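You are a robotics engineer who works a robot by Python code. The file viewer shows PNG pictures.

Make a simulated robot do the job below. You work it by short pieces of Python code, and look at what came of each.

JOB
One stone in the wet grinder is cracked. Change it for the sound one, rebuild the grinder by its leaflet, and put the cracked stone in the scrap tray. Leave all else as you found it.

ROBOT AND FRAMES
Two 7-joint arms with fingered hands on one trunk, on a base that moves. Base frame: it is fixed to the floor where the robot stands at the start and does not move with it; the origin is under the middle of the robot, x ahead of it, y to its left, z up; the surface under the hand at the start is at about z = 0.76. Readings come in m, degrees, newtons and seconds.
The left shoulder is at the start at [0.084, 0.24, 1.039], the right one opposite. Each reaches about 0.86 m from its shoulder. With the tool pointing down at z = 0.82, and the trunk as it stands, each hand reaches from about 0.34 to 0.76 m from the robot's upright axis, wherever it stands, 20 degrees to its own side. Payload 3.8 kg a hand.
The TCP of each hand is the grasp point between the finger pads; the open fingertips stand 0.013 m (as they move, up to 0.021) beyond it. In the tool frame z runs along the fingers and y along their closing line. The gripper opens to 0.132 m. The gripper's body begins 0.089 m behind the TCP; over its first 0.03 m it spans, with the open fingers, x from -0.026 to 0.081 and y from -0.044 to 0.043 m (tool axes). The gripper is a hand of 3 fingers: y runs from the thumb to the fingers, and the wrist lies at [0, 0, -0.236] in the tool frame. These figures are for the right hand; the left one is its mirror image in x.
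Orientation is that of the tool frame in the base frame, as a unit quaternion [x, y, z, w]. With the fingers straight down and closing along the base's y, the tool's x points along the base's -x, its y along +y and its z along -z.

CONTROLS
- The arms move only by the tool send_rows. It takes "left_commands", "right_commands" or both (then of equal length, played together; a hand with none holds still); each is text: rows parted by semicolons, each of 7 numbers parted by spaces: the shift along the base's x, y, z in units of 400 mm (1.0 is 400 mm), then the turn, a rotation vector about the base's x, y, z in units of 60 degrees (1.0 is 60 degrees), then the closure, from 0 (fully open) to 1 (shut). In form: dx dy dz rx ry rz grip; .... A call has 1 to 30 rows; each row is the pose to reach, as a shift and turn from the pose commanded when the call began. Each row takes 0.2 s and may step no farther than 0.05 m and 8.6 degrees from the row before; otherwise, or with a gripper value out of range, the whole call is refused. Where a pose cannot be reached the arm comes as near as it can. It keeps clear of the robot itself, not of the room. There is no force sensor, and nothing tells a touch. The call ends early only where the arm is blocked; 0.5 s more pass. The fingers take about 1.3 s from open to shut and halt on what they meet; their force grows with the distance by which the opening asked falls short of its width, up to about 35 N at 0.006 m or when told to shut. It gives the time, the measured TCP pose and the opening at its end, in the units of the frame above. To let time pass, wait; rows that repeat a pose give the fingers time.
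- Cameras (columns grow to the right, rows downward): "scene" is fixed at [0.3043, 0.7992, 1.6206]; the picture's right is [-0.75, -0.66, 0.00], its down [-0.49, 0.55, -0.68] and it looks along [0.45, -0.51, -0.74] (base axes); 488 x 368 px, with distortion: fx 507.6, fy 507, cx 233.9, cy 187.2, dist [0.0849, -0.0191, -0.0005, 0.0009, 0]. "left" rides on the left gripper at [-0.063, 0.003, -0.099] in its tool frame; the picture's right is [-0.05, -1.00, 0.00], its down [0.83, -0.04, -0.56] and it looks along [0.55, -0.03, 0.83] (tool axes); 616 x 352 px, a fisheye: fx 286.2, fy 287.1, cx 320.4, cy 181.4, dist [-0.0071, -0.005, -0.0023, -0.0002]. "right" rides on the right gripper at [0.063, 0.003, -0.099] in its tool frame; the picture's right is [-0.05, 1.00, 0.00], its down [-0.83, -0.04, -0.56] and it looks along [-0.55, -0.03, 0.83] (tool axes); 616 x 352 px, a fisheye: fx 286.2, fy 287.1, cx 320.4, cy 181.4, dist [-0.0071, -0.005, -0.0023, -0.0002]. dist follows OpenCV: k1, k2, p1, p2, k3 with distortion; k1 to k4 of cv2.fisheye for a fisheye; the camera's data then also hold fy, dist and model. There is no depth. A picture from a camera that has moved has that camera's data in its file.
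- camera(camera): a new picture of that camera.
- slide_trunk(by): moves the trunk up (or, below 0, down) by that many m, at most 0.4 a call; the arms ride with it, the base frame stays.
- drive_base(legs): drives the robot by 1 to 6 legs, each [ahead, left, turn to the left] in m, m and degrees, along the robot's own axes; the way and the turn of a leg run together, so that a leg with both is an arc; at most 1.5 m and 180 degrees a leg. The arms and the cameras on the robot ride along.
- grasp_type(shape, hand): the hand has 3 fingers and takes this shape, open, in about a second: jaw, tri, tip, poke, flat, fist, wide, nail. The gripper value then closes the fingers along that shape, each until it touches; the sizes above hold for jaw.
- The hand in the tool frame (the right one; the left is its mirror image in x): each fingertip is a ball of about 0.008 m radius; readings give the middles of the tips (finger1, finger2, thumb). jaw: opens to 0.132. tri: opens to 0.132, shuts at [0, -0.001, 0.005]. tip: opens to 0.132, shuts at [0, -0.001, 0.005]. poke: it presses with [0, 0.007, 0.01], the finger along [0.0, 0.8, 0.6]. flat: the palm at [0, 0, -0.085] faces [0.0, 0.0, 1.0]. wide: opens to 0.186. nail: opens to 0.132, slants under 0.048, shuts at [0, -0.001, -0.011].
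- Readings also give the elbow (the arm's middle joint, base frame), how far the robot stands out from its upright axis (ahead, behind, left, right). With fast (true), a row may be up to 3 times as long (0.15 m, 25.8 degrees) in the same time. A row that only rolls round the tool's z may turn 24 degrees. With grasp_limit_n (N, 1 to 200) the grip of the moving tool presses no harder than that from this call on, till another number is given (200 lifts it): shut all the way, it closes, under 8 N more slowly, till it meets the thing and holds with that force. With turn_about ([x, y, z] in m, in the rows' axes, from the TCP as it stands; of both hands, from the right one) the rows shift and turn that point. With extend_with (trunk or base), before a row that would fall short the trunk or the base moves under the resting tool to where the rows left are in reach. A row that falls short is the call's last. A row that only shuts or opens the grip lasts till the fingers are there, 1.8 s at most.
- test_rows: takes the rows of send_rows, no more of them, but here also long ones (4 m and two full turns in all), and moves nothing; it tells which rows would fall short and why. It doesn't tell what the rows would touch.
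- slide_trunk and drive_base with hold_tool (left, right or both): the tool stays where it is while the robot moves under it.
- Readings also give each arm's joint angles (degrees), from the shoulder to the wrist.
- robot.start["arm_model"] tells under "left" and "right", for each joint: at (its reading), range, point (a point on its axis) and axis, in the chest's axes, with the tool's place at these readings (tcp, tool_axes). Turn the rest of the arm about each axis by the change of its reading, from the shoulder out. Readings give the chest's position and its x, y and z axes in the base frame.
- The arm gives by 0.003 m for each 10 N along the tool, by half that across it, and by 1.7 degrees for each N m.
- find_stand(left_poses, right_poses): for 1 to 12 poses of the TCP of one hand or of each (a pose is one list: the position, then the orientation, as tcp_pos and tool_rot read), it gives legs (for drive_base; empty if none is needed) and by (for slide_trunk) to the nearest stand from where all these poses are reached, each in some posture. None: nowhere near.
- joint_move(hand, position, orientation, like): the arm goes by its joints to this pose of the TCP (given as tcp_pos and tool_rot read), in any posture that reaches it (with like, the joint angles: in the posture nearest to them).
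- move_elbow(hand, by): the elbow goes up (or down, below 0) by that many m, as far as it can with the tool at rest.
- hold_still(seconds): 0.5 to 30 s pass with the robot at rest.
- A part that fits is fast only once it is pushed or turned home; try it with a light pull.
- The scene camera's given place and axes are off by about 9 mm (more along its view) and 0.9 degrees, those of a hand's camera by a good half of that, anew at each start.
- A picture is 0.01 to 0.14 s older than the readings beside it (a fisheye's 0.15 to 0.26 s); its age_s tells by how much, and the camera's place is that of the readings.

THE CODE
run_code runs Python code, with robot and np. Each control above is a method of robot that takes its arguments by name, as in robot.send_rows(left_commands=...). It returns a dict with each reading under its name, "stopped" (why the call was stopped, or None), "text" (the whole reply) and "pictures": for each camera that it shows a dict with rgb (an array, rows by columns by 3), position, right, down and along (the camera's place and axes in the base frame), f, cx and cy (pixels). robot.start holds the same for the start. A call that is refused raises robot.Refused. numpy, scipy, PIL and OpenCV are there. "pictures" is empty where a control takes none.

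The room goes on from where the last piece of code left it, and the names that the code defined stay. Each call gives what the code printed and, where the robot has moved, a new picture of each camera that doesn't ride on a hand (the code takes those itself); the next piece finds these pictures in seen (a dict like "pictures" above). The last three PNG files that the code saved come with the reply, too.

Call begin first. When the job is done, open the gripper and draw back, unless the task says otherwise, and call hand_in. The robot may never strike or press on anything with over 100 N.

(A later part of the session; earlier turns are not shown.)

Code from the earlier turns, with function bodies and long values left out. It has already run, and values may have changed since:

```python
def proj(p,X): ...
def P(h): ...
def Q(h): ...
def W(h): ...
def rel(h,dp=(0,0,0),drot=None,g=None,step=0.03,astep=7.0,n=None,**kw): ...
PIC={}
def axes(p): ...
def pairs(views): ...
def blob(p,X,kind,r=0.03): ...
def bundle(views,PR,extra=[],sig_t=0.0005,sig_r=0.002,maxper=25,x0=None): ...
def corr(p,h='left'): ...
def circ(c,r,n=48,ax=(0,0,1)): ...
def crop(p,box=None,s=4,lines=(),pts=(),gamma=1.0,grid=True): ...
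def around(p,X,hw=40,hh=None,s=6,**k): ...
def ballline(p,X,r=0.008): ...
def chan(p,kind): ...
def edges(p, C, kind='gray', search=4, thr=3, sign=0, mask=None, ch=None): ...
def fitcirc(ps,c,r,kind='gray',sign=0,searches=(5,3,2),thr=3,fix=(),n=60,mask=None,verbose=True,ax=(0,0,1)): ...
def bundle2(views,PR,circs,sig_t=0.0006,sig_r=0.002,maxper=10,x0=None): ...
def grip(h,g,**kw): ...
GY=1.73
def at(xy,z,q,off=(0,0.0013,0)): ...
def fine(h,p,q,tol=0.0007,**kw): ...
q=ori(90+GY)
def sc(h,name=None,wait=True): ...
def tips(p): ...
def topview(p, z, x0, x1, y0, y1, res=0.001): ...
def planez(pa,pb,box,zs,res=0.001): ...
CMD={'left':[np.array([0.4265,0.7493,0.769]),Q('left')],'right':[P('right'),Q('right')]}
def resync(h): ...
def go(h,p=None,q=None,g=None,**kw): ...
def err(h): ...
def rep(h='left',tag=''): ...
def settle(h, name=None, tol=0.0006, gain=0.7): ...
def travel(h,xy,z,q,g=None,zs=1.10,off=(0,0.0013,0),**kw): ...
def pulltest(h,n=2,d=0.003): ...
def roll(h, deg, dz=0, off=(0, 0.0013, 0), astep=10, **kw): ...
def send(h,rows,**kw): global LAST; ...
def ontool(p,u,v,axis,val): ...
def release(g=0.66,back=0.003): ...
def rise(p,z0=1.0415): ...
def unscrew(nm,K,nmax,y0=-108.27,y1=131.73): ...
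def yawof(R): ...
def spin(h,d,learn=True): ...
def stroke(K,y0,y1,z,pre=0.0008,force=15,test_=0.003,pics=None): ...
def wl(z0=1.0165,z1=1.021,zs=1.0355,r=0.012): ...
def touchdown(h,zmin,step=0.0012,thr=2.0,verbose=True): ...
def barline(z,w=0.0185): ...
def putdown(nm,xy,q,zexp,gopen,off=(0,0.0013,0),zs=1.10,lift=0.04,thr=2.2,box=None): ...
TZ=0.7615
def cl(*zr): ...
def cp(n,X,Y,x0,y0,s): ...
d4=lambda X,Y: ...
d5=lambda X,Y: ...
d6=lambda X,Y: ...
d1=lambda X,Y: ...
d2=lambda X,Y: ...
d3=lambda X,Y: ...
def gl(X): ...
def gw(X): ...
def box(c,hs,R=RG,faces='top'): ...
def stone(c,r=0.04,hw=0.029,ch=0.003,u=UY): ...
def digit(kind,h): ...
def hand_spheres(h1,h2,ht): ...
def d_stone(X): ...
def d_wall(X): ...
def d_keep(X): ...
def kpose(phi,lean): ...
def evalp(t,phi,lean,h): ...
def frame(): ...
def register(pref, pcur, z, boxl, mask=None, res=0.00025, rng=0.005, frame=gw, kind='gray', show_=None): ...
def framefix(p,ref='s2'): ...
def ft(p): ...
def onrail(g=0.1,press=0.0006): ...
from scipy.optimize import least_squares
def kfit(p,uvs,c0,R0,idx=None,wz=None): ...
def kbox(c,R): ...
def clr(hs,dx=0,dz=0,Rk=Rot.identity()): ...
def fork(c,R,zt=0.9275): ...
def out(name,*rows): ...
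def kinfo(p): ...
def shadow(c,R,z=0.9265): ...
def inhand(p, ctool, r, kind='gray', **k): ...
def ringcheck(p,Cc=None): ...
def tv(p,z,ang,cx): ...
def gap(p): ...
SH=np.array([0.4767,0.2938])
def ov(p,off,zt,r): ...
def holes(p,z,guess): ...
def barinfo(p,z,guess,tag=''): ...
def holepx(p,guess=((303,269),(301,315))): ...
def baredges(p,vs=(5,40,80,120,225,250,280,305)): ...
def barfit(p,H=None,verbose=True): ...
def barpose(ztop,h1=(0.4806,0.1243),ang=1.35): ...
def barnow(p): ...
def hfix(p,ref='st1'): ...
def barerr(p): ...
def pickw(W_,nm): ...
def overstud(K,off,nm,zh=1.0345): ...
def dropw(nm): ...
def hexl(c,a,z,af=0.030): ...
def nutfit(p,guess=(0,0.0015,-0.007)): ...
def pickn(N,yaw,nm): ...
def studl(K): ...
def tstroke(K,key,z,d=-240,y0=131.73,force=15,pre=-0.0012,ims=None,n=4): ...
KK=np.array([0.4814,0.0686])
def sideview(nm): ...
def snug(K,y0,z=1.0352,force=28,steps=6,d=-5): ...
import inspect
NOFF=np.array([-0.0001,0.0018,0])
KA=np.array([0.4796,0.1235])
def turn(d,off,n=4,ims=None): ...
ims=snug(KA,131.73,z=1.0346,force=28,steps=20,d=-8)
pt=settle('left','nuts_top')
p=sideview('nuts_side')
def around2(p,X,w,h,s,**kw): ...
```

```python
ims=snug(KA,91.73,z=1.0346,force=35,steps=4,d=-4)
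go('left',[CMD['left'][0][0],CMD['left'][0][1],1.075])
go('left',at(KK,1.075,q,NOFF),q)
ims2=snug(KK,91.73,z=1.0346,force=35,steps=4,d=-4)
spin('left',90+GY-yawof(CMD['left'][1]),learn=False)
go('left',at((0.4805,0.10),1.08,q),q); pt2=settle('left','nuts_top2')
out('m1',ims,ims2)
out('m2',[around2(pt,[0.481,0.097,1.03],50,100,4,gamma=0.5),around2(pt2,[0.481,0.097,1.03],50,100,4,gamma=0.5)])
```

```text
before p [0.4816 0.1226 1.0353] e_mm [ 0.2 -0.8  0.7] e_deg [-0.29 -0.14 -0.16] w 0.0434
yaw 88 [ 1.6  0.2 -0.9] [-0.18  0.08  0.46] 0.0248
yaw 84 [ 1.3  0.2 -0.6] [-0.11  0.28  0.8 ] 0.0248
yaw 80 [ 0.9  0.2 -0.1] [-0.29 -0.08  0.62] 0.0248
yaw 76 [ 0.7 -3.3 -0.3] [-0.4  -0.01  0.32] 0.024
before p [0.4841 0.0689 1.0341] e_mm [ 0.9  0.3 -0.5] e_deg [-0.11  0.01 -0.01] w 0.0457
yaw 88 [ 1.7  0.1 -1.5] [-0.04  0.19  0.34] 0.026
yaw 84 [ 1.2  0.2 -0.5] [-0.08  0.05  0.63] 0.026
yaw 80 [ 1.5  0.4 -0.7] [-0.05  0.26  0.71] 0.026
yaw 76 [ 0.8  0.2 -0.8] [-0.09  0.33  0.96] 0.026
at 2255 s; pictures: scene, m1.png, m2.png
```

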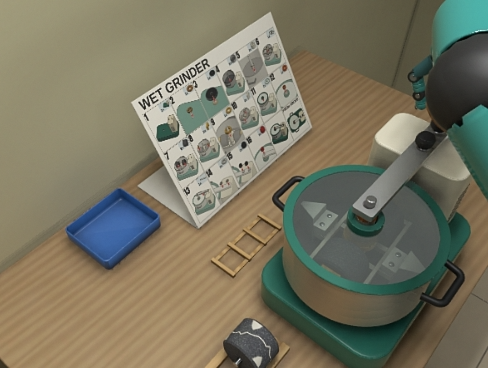

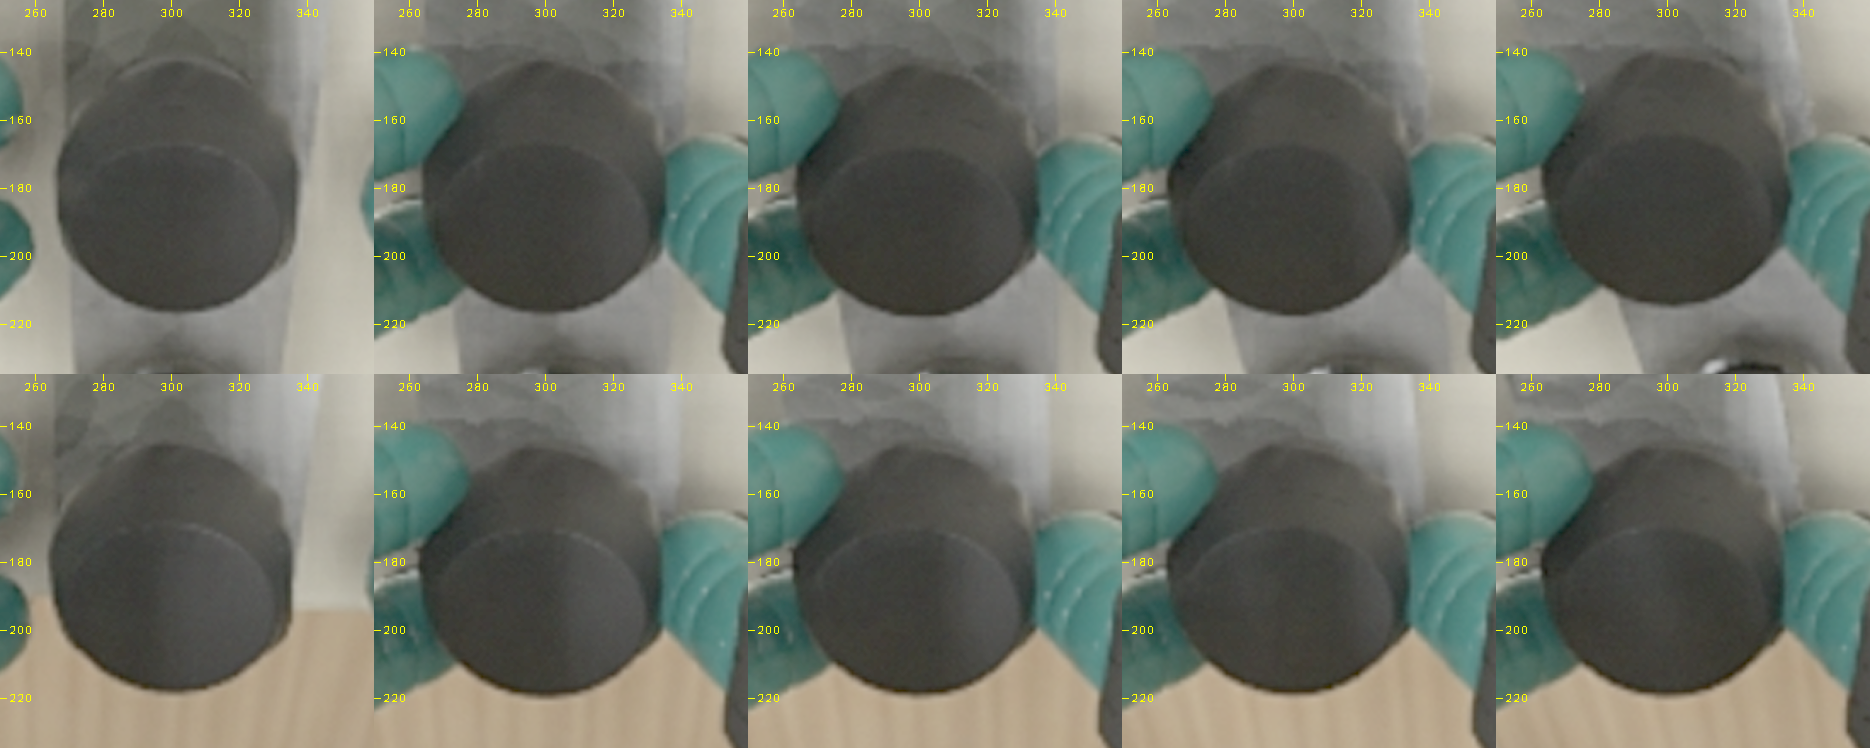

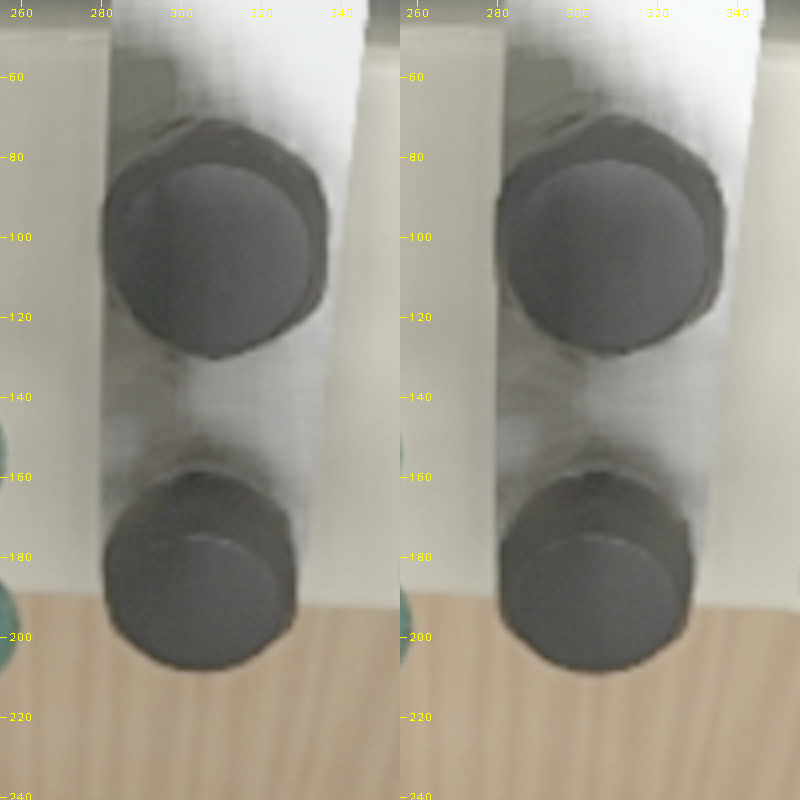

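```python
go('left',at(KK,1.075,q,NOFF),q)
ims2=snug(KK,88,z=1.0346,force=35,steps=8,d=-4)
spin('left',90+GY-yawof(CMD['left'][1]),learn=False)
go('left',at((0.4822,0.045),1.08,q),q); pt3=settle('left','nuts_top3')
out('m1',ims2[:5],ims2[5:] or ims2[-1:])
out('m2',[around2(pt3,[0.481,0.085,1.03],70,90,5,gamma=0.5)])
```

```text
before p [0.4834 0.0678 1.0338] e_mm [ 0.2 -0.7 -0.8] e_deg [0.07 0.13 0.14] w 0.0453
yaw 84 [ 0.6 -0.1 -0.9] [-0.11  0.54  0.51] 0.0266
yaw 80 [ 0.6  0.3 -0.3] [-0.25  0.35  0.83] 0.0264
yaw 76 [ 0.4 -0.4 -0.7] [-0.    0.32  0.57] 0.0263
yaw 72 [ 0.1 -1.5 -0.7] [0.09 0.14 0.17] 0.0261
yaw 68 [-0.5 -2.7 -1.1] [-0.12  0.42  0.54] 0.0257
yaw 64 [-1.5 -3.5 -0.5] [-0.2   0.35  0.75] 0.0253
at 2275 s; pictures: scene, m1.png, m2.png
```

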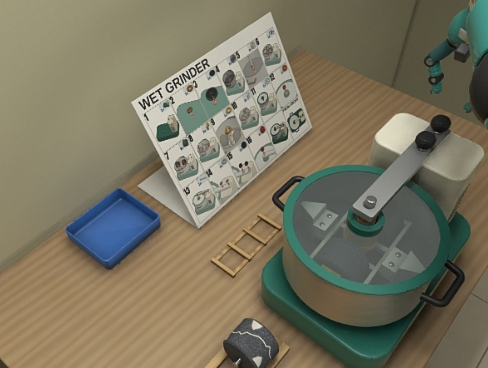

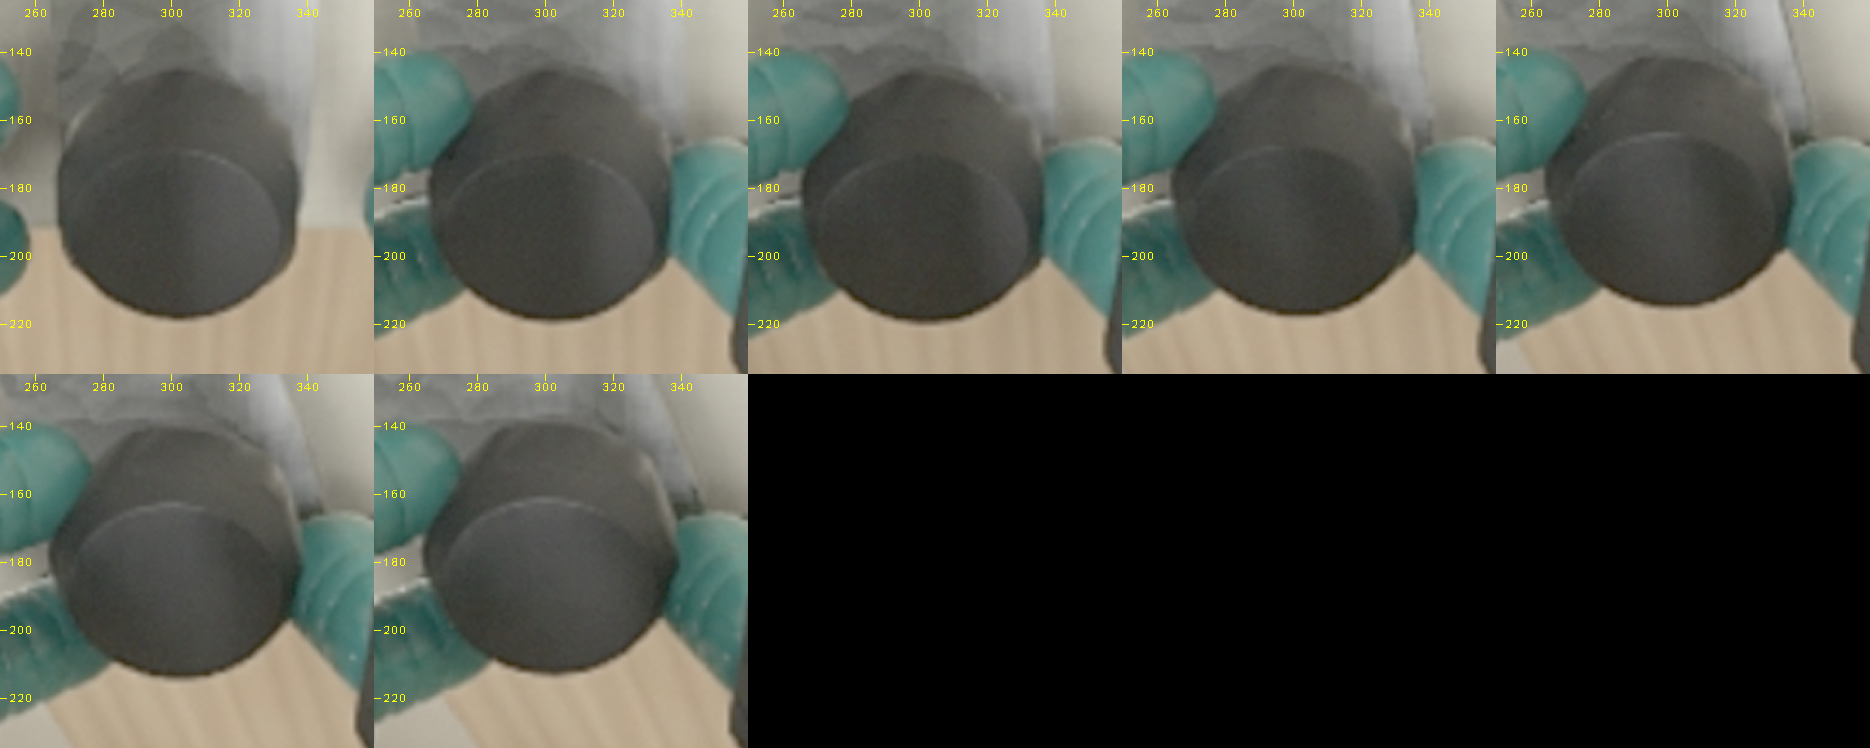

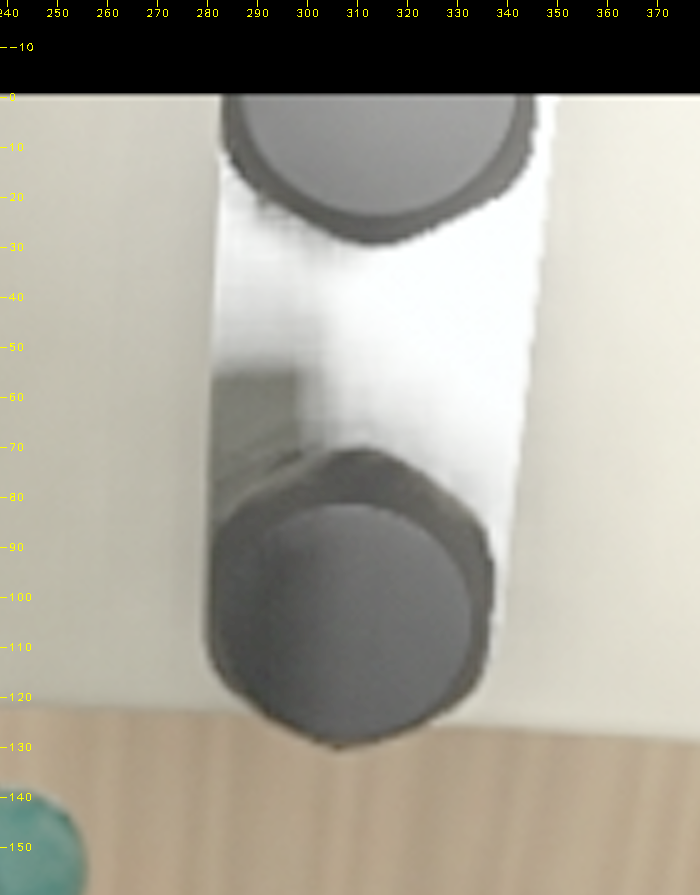

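```python
for k in ('r0','r1','r2','r3','r4','r5','redput'): print(k,PIC[k]['tcp'].round(4),round(yawof(PIC[k]['rot']),1))
out('m1',[crop(PIC[k],(230,70,390,240),3,gamma=0.7) for k in ('r0','r1','r2','r3')],[crop(PIC[k],(230,70,390,240),3,gamma=0.7) for k in ('r4','r5','redput')])
travel('left',SH[:2],1.085,q,zs=1.085); p=settle('left','sh_top'); rep()
out('m2',[crop(p,(240,60,380,200),6,gamma=0.8,lines=[circ([*SH[:2],1.0305],0.007)])])
```

```text
r0 [0.4764 0.2952 1.0567] 91.9
r1 [0.4749 0.2934 1.0308] 91.7
r2 [0.4758 0.2938 1.0299] 91.9
r3 [0.476  0.2945 1.0876] 91.8
r4 [0.4764 0.3228 1.0866] 91.8
r5 [0.4362 0.4038 1.0861] 91.8
redput [0.4274 0.75   0.776 ] 91.8
 p [0.4781 0.2939 1.0857] e_mm [0.1 0.1 0.7] e_deg [-0.07  0.11 -0.05] w 0.0455
at 2280 s; pictures: scene, m1.png, m2.png
```

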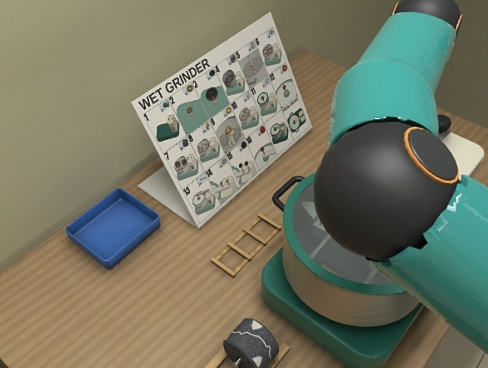

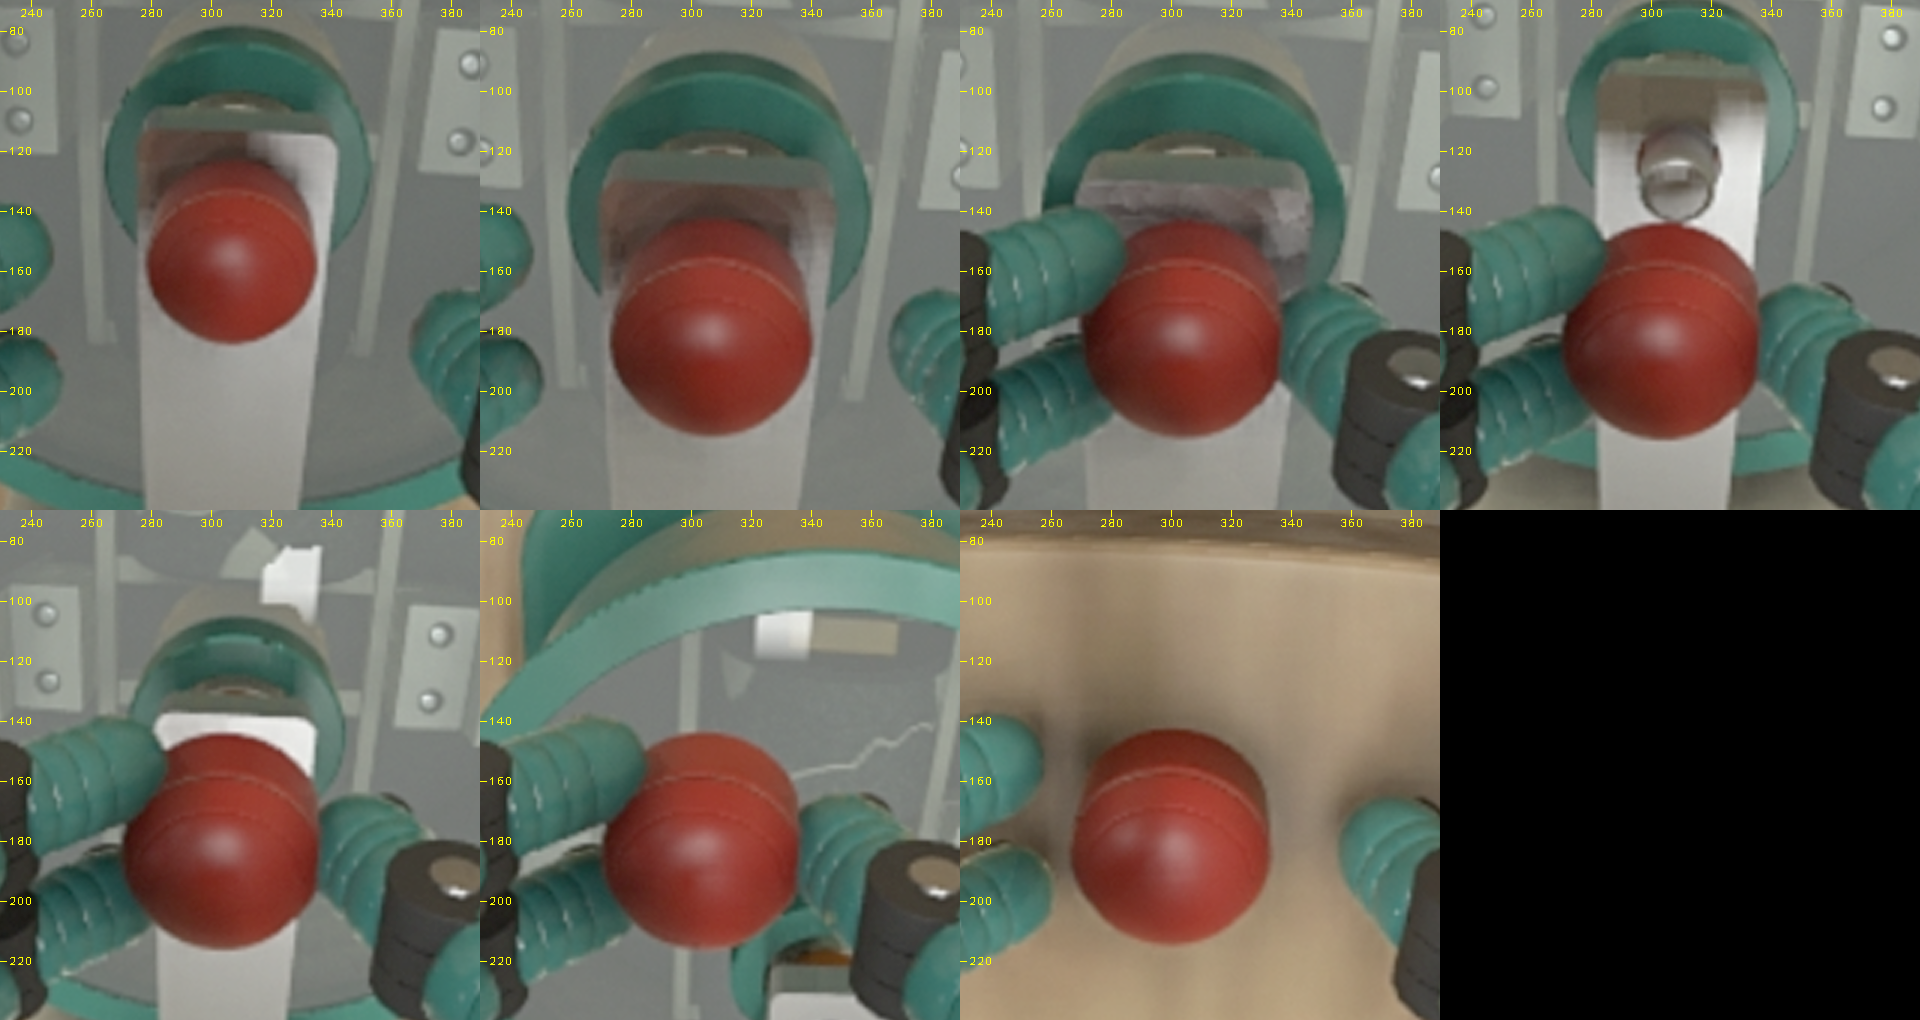

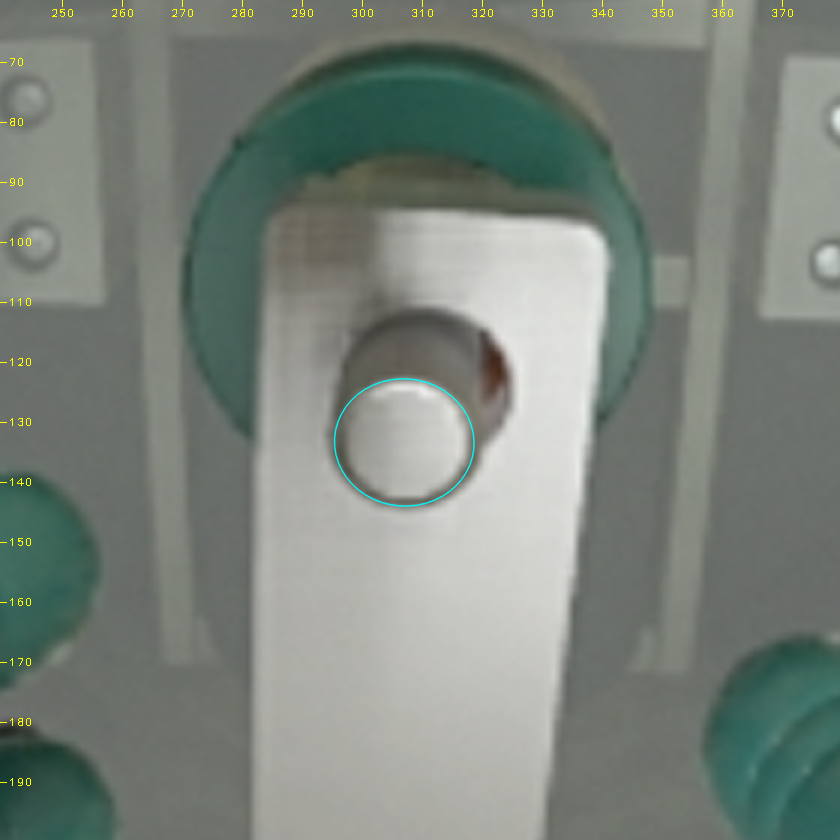

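```python
RN=(0.425,0.75)
travel('left',RN,0.81,q,g=0.66,zs=1.09); p=settle('left','red_a'); rep()
go('left',at(RN,0.7735,q),q,step=0.007); p1=settle('left','red_b'); rep()
out('m1',[crop(p,(230,70,390,240),4,gamma=0.7),crop(p1,(230,70,390,240),4,gamma=0.7),crop(PIC['r1'],(230,70,390,240),4,gamma=0.7)])
```

```text
p [0.4253 0.7496 0.8097] e_mm [-1.  -0.4 -0.3] e_deg [ 0.15  0.02 -0.03] w 0.0455
 p [0.426  0.7499 0.7745] e_mm [-0.3 -0.1  1. ] e_deg [0.08 0.22 0.06] w 0.0447
at 2289 s; pictures: scene, m1.png
```

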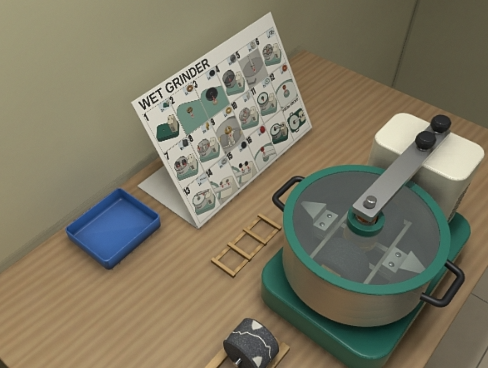

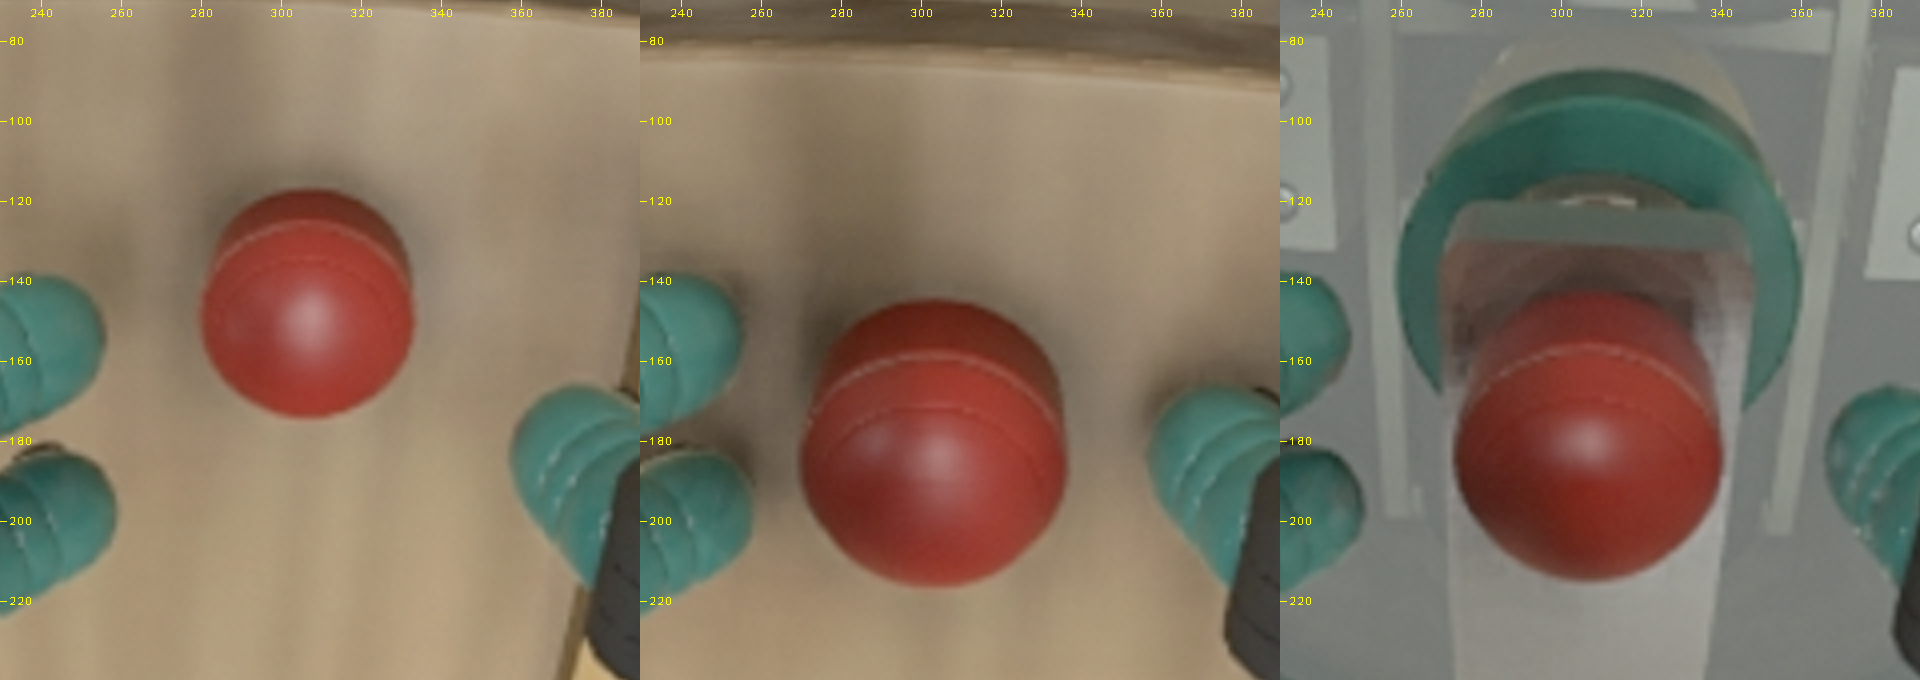

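```python
go('left',at(RN,0.7758,q),q,step=0.007); p=settle('left','red_c'); rep()
grip('left',1.0,grasp_limit_n=20); p1=sc('left','red_d'); rep(); ft(p1)
rel('left',(0,0,0.04),step=0.008); p2=sc('left','red_e'); rep()
out('m1',[crop(x,(240,120,370,230),3.6,gamma=0.7) for x in (p,p1,p2,PIC['r3'])])
```

```text
p [0.4257 0.7511 0.7756] e_mm [-0.6  1.1 -0.2] e_deg [0.19 0.04 0.05] w 0.0453
 p [0.4257 0.7511 0.7755] e_mm [-0.6  1.1 -0.3] e_deg [0.19 0.05 0.05] w 0.0216
[[-0.0116, 0.0161, 0.0049], [0.0123, 0.0202, 0.0049], [0.0001, -0.0184, 0.0036]]
 p [0.4254 0.7505 0.8151] e_mm [-0.9  0.5 -0.7] e_deg [0.15 0.02 0.08] w 0.0212
at 2295 s; pictures: scene, m1.png
```

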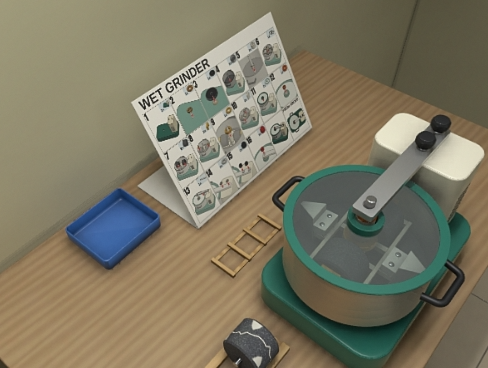

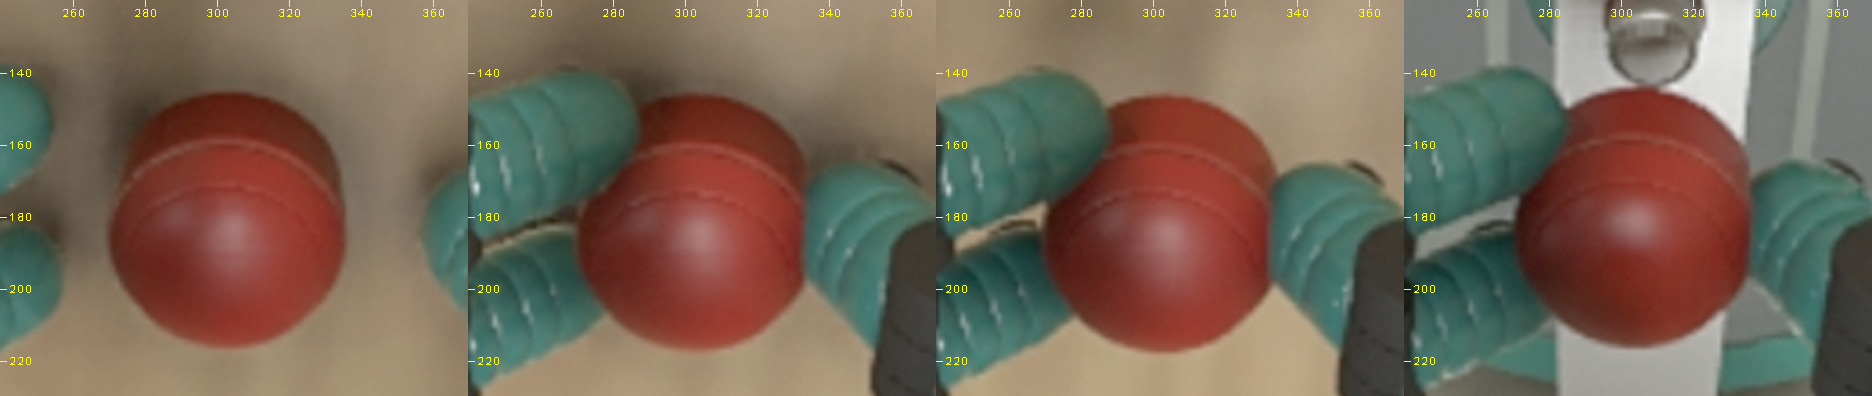

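```python
import cv2
def redmask(p):
    a=p['rgb'].astype(float); return (a[...,0]-0.5*(a[...,1]+a[...,2]))/(a.sum(2)+30)
for nm in ('red_c','red_d','red_e','r1','r2','r3'):
    pp=PIC[nm]; m=cv2.resize(redmask(pp)[120:230,250:360],None,fx=8,fy=8,interpolation=cv2.INTER_CUBIC)>0.19
    ys,xs=np.nonzero(m); y0,y1=ys.min(),ys.max()
    print(nm,'top',120+y0/8,'xc',250+xs[ys<y0+30].mean()/8,'bot',120+y1/8,'xc',250+xs[ys>y1-30].mean()/8)
```

```text
red_c top 145.375 xc 303.04411350844276 bot 216.875 xc 303.3848745114174
red_d top 145.75 xc 303.0619886250249 bot 217.625 xc 303.6778622087133
red_e top 146.0 xc 303.59998920785665 bot 218.0 xc 303.5011605824013
r1 top 142.25 xc 307.7055160142349 bot 214.5 xc 307.77502525252527
r2 top 143.0 xc 305.64687067773167 bot 214.75 xc 305.98163275288596
r3 top 144.25 xc 304.8066507000737 bot 215.75 xc 305.24519849785406
at 2295 s; pictures: none, as the robot has not moved
```

```python
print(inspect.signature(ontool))
def capfit(pp,zb=0.014,r=0.0145):
    m=redmask(pp); pts=[]
    for u in range(292,322,2):
        col=cv2.resize(m[125:165,u:u+1],None,fx=1,fy=10,interpolation=cv2.INTER_LINEAR)[:,0]
        k=np.argmax(col>0.5*(col[:20].mean()+col[-120:-80].mean())); pts.append((u,125+k/10-0.45))
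    T=np.array([np.ravel(ontool(pp,uv,zb)) for uv in pts])
    f=lambda c: np.linalg.norm(T[:,:2]-c,axis=1)-r
    rr=least_squares(f,[0,0.001],loss='cauchy',f_scale=0.0002); return rr.x, np.abs(rr.fun).mean()
for nm,zb in (('red_c',.0141),('red_d',.014),('red_e',.014),('r1',.013),('r2',.012),('r5',.012)):
    pp=PIC[nm]; c,e=capfit(pp,zb); print(nm,(c*1000).round(1),round(e*1000,2),(pp['tcp']+pp['rot'].apply([*c,zb])).round(4))
```

```text
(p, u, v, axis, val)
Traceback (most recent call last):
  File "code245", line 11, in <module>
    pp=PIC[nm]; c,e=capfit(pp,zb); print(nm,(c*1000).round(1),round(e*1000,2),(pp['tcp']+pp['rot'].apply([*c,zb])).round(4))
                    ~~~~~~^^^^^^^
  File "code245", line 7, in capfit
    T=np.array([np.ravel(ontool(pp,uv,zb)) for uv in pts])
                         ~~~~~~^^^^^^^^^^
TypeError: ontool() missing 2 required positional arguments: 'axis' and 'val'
at 2295 s; pictures: none, as the robot has not moved
```

```python
def capfit(pp,zb=0.014,r=0.0145):
    m=redmask(pp); pts=[]
    for u in range(292,322,2):
        col=cv2.resize(m[125:165,u:u+1],None,fx=1,fy=10,interpolation=cv2.INTER_LINEAR)[:,0]
        k=np.argmax(col>0.5*(col[:20].mean()+col[-120:-80].mean())); pts.append((u,125+k/10-0.45))
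    T=np.array([np.ravel(ontool(pp,uv[0],uv[1],2,zb)) for uv in pts])
    f=lambda c: np.linalg.norm(T[:,:2]-c,axis=1)-r
    rr=least_squares(f,[0,0.001],loss='cauchy',f_scale=0.0002); return rr.x, np.abs(rr.fun).mean()
for nm,zb in (('red_c',.0141),('red_d',.014),('red_e',.014),('r1',.013),('r2',.012),('r5',.012)):
    pp=PIC[nm]; c,e=capfit(pp,zb); print(nm,(c*1000).round(1),round(e*1000,2),(pp['tcp']+pp['rot'].apply([*c,zb])).round(4))
pp=PIC['r3']; print(fitcirc([pp],[0.4755,0.2935,1.0305],0.007,fix=(2,),verbose=False)[0].round(4)); pp=PIC['sh_top']; print(fitcirc([pp],[0.477,0.2938,1.0305],0.007,fix=(2,),verbose=False)[0].round(4))
```

```text
red_c [2.1 1.4] 0.05 [0.4244 0.749  0.7615]
red_d [2.4 1.4] 0.05 [0.4244 0.7488 0.7615]
red_e [2.6 1.4] 0.04 [0.4241 0.748  0.8011]
r1 [-0.4 -0.1] 0.14 [0.475  0.2938 1.0178]
r2 [-0.2  0.5] 0.08 [0.4753 0.294  1.0179]
r5 [0.4 0.8] 0.03 [0.4354 0.4034 1.0741]
[0.4756 0.2938 1.0305 0.0074]
[0.4765 0.2934 1.0305 0.0071]
at 2295 s; pictures: none, as the robot has not moved
```

```python
go('left',at(RN,0.779,q),q,step=0.008); e=touchdown('left',0.770,step=0.001,thr=1.5)
rel('left',(0,0,e-0.0005)); grip('left',0.66); p=sc('left','red_f'); c,_=capfit(p,p['tcp'][2]-TZ); X=p['tcp']+p['rot'].apply([*c,p['tcp'][2]-TZ]); print(c,X); rep()
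go('left',at(X[:2],0.7758,q),q,step=0.007); p=settle('left','red_g',tol=0.0005); rep(); print(capfit(p,p['tcp'][2]-TZ))
```

```text
touch [(0.777, -1.0), (0.7767, -0.3), (0.7752, -0.8), (0.7753, 0.3), (0.7754, 1.4), (0.7751, 2.1)]
[0.0032 0.0009] [0.4258 0.7466 0.7615]
 p [0.4266 0.7498 0.7753] e_mm [ 0.3 -0.2  0.7] e_deg [0.1  0.06 0.03] w 0.0455
 p [0.427  0.7468 0.7763] e_mm [-0.1  0.2  0.5] e_deg [ 0.16  0.03 -0.01] w 0.0454
(array([0.0004, 0.0017]), np.float64(4.644167840698136e-05))
at 2307 s; pictures: scene
```

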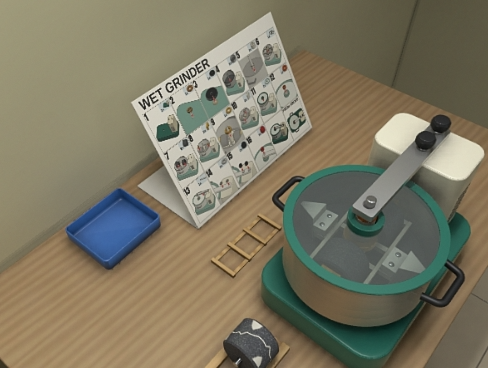

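```python
grip('left',1.0,grasp_limit_n=20); p1=sc('left','red_h'); rep(); ft(p1); ZB=p1['tcp'][2]-TZ; print(ZB,capfit(p1,ZB))
rel('left',(0,0,0.04),step=0.008); p2=sc('left','red_i'); c,_=capfit(p2,ZB); print(c); ROFF=np.array([*c,0])
SH2=np.array([0.4767,0.2936])
travel('left',SH2,1.088,q,zs=1.10,off=ROFF); p3=settle('left','red_j'); rep(); print(capfit(p3,ZB))
x=fitcirc([p3],[*SH2,1.0305],0.0071,fix=(2,3),verbose=False)[0]; print(x.round(4))
out('m1',[crop(p1,(240,100,370,230),4,gamma=0.7),crop(p3,(240,100,370,230),4,gamma=0.7,lines=[circ(x[:3],0.0071)]),crop(PIC['r3'],(240,100,370,230),4,gamma=0.7)])
```

```text
p [0.4271 0.7469 0.7762] e_mm [-0.   0.2  0.4] e_deg [0.16 0.03 0.08] w 0.0216
[[-0.0118, 0.0186, 0.0053], [0.0121, 0.0189, 0.0045], [0.0001, -0.0179, 0.0049]]
0.014672047922158593 (array([0.0002, 0.0029]), np.float64(6.186958531110102e-05))
[0.0003 0.0028]
 p [0.4807 0.2934 1.087 ] e_mm [ 1.1 -0.6 -1. ] e_deg [ 0.42 -0.04  0.12] w 0.0214
(array([0.0004, 0.003 ]), np.float64(0.00011263912011823506))
[0.478  0.2921 1.0305 0.0071]
at 2320 s; pictures: scene, m1.png
```

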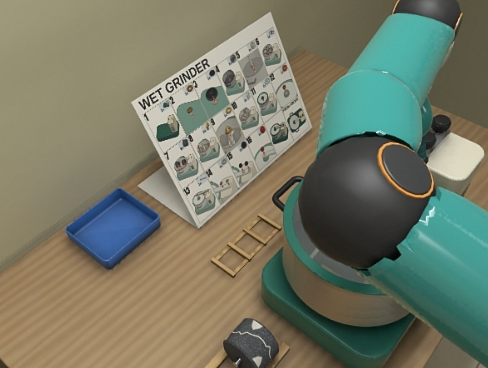

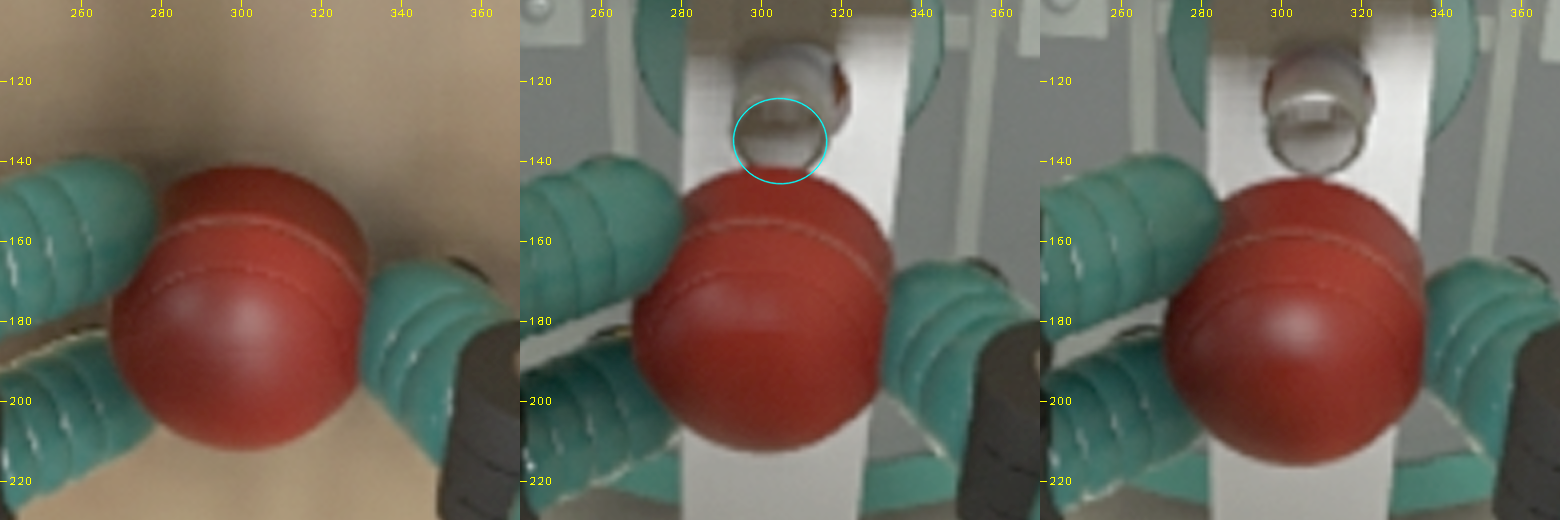

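```python
L=[]
for z in (1.096,1.092,1.099,1.094,1.09):
    go('left',at(SH2,z,q,ROFF),q,step=0.006); robot.hold_still(seconds=0.5); p=sc('left'); x=fitcirc([p],[*SH2,1.0305],0.0071,fix=(2,3),verbose=False)[0]
    cap=p['tcp']+p['rot'].apply([*ROFF[:2],ZB]); e,a=err('left'); print(x[:2].round(4),cap[:2].round(4),((x[:2]-cap[:2])*1000).round(1),e.round(1),a.round(2)); L.append(x[:2])
print(np.mean(L,0))
```

```text
[0.4773 0.2918] [0.4774 0.2928] [-0.1 -1. ] [ 0.7 -0.9 -1.2] [0.29 0.03 0.07]
[0.4771 0.2925] [0.477  0.2932] [ 0.2 -0.7] [ 0.3 -0.5 -0.7] [0.28 0.03 0.06]
[0.4768 0.2929] [0.4766 0.2932] [ 0.2 -0.4] [-0.1 -0.4 -1.3] [0.32 0.02 0.05]
[0.4765 0.2914] [0.4764 0.293 ] [ 0.  -1.6] [-0.3 -0.7 -0. ] [0.34 0.03 0.03]
[0.4778 0.2941] [0.4774 0.2942] [ 0.4 -0.1] [ 0.7  0.5 -0.3] [ 0.33 -0.03  0.06]
[0.4771 0.2925]
at 2328 s; pictures: scene
```

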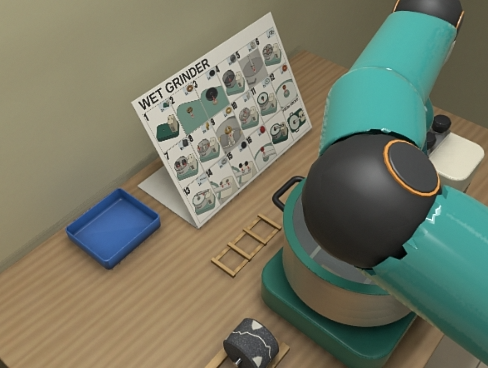

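```python
SH2=np.array([0.4770,0.2931])
go('left',at(SH2,1.049,q,ROFF),q,step=0.008); p=settle('left','red_k',tol=0.0006); rep(); print(capfit(p,ZB)); ims=[crop(p,(240,100,370,230),3,gamma=0.7)]
for i in range(14):
    rel('left',(0,0,-0.0015)); p=sc('left'); e,a=err('left'); c,_=capfit(p,ZB)
    print('z %.4f'%P('left')[2],e.round(1),a.round(2),(c*1000).round(1),W('left'))
    if i%2: ims.append(crop(p,(240,100,370,230),3,gamma=0.7))
    if e[2]>2.5: break
ims.append(crop(p,(240,100,370,230),3,gamma=0.7))
out('m1',ims[:5],ims[5:]+[crop(PIC['r2'],(240,100,370,230),3,gamma=0.7)])
```

```text
p [0.4801 0.2941 1.0481] e_mm [ 0.2  0.6 -0.9] e_deg [ 0.39 -0.01  0.09] w 0.021
(array([0.0005, 0.0023]), np.float64(0.00017912043171942234))
z 1.0462 [-0.1  1.2 -1.3] [ 0.48  0.02 -0.05] [0.4 2.8] 0.021
z 1.0453 [-0.2  1.3 -0.7] [0.4  0.07 0.09] [0.3 2.9] 0.021
z 1.0439 [-0.7  1.  -0.6] [0.35 0.06 0.09] [0.1 2.7] 0.021
z 1.0419 [-0.   0.5 -1.1] [ 0.35 -0.01  0.07] [0.1 2.6] 0.021
z 1.0410 [-0.4  0.8 -0.5] [ 0.39 -0.02  0.17] [0.1 2.5] 0.021
z 1.0395 [ 0.4 -0.2 -0.5] [ 0.42 -0.01  0.12] [0.  2.5] 0.021
z 1.0377 [-0.6  0.6 -0.8] [ 0.37 -0.    0.08] [0.1 2.2] 0.0209
z 1.0357 [-0.5  0.1 -1.3] [0.41 0.05 0.05] [0.  2.1] 0.0209
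z 1.0348 [ 0.1  0.8 -0.7] [ 0.35 -0.03  0.03] [-0.   1.9] 0.0209
z 1.0329 [-0.2  0.6 -1.1] [0.46 0.06 0.17] [0.  1.9] 0.0209
z 1.0315 [-0.1 -0.1 -1. ] [ 0.43 -0.    0.07] [0.  1.9] 0.0209
z 1.0306 [ 0.  -0.4 -0.4] [0.34 0.09 0.07] [0.2 1.8] 0.0209
z 1.0306 [-0.4 -0.   1.1] [0.31 0.03 0.12] [0.3 1.7] 0.0209
z 1.0304 [-0.3 -0.4  2.4] [0.31 0.03 0.11] [0.3 1.9] 0.021
at 2344 s; pictures: scene, m1.png
```

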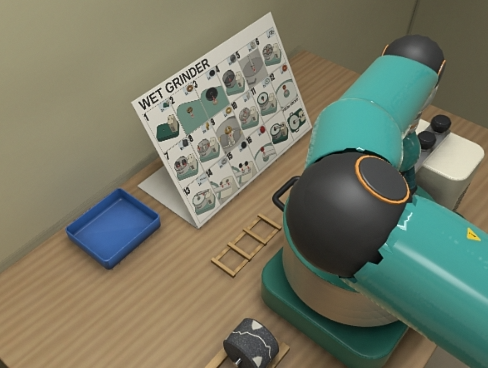

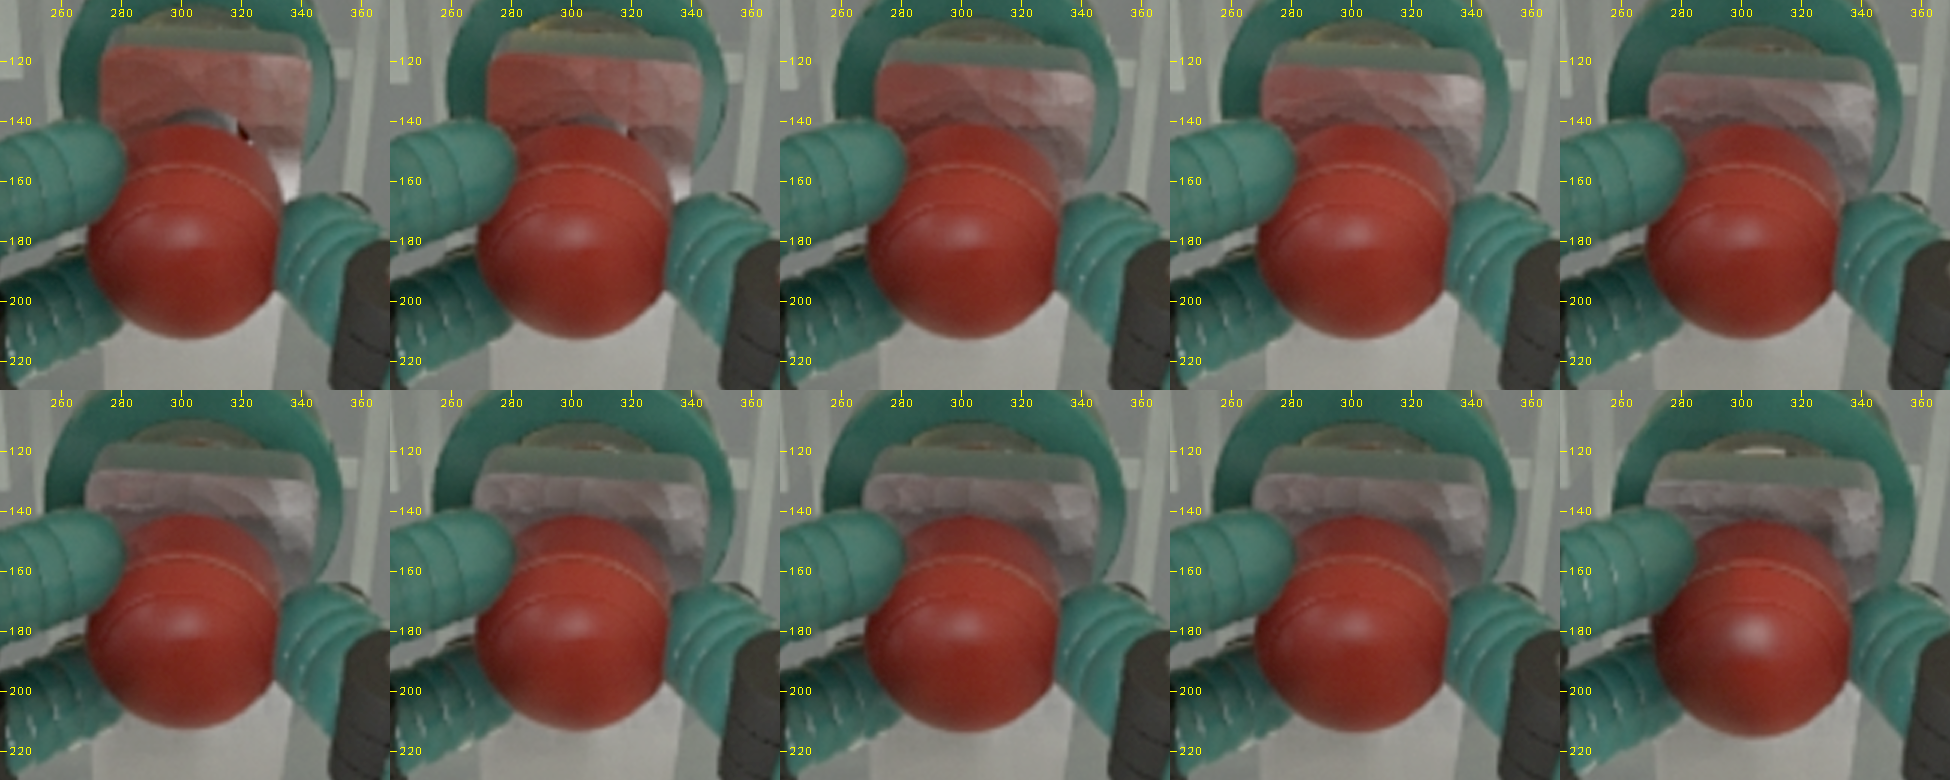

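```python
ims=[]
for dz in (-0.0012,-0.0012,0.003,0.002,0.001,0.001,0.001):
    rel('left',(0,0,dz)); p=sc('left'); e,a=err('left'); c,_=capfit(p,ZB)
    print('cmd %.4f z %.4f'%(CMD['left'][0][2],P('left')[2]),e.round(1),a.round(2),(c*1000).round(1),W('left')); ims.append(crop(p,(240,100,370,230),3,gamma=0.7))
out('m1',ims[:4],ims[4:])
```

```text
cmd 1.0268 z 1.0305 [ 0.2 -0.9  3.7] [0.23 0.03 0.05] [0.4 1.9] 0.0213
off by [ 0.0007 -0.001   0.0052] 0.2
cmd 1.0256 z 1.0302 [-0.1 -0.8  4.6] [ 0.02 -0.03  0.11] [0.7 1.8] 0.0216
cmd 1.0286 z 1.0312 [ 0.1 -0.3  2.6] [ 0.17 -0.04  0.16] [0.4 1.9] 0.0217
cmd 1.0306 z 1.0316 [-0.2 -0.3  1. ] [ 0.15 -0.06  0.12] [0.3 2. ] 0.0217
cmd 1.0316 z 1.0317 [-0.1 -0.   0.1] [ 0.2  -0.01  0.07] [0.3 2.1] 0.0217
cmd 1.0326 z 1.0320 [ 0.3 -0.1 -0.6] [0.21 0.01 0.06] [0.  2.1] 0.0216
cmd 1.0336 z 1.0321 [ 0.3  0.1 -1.5] [0.19 0.01 0.07] [-0.   2.2] 0.0216
at 2350 s; pictures: scene, m1.png
```

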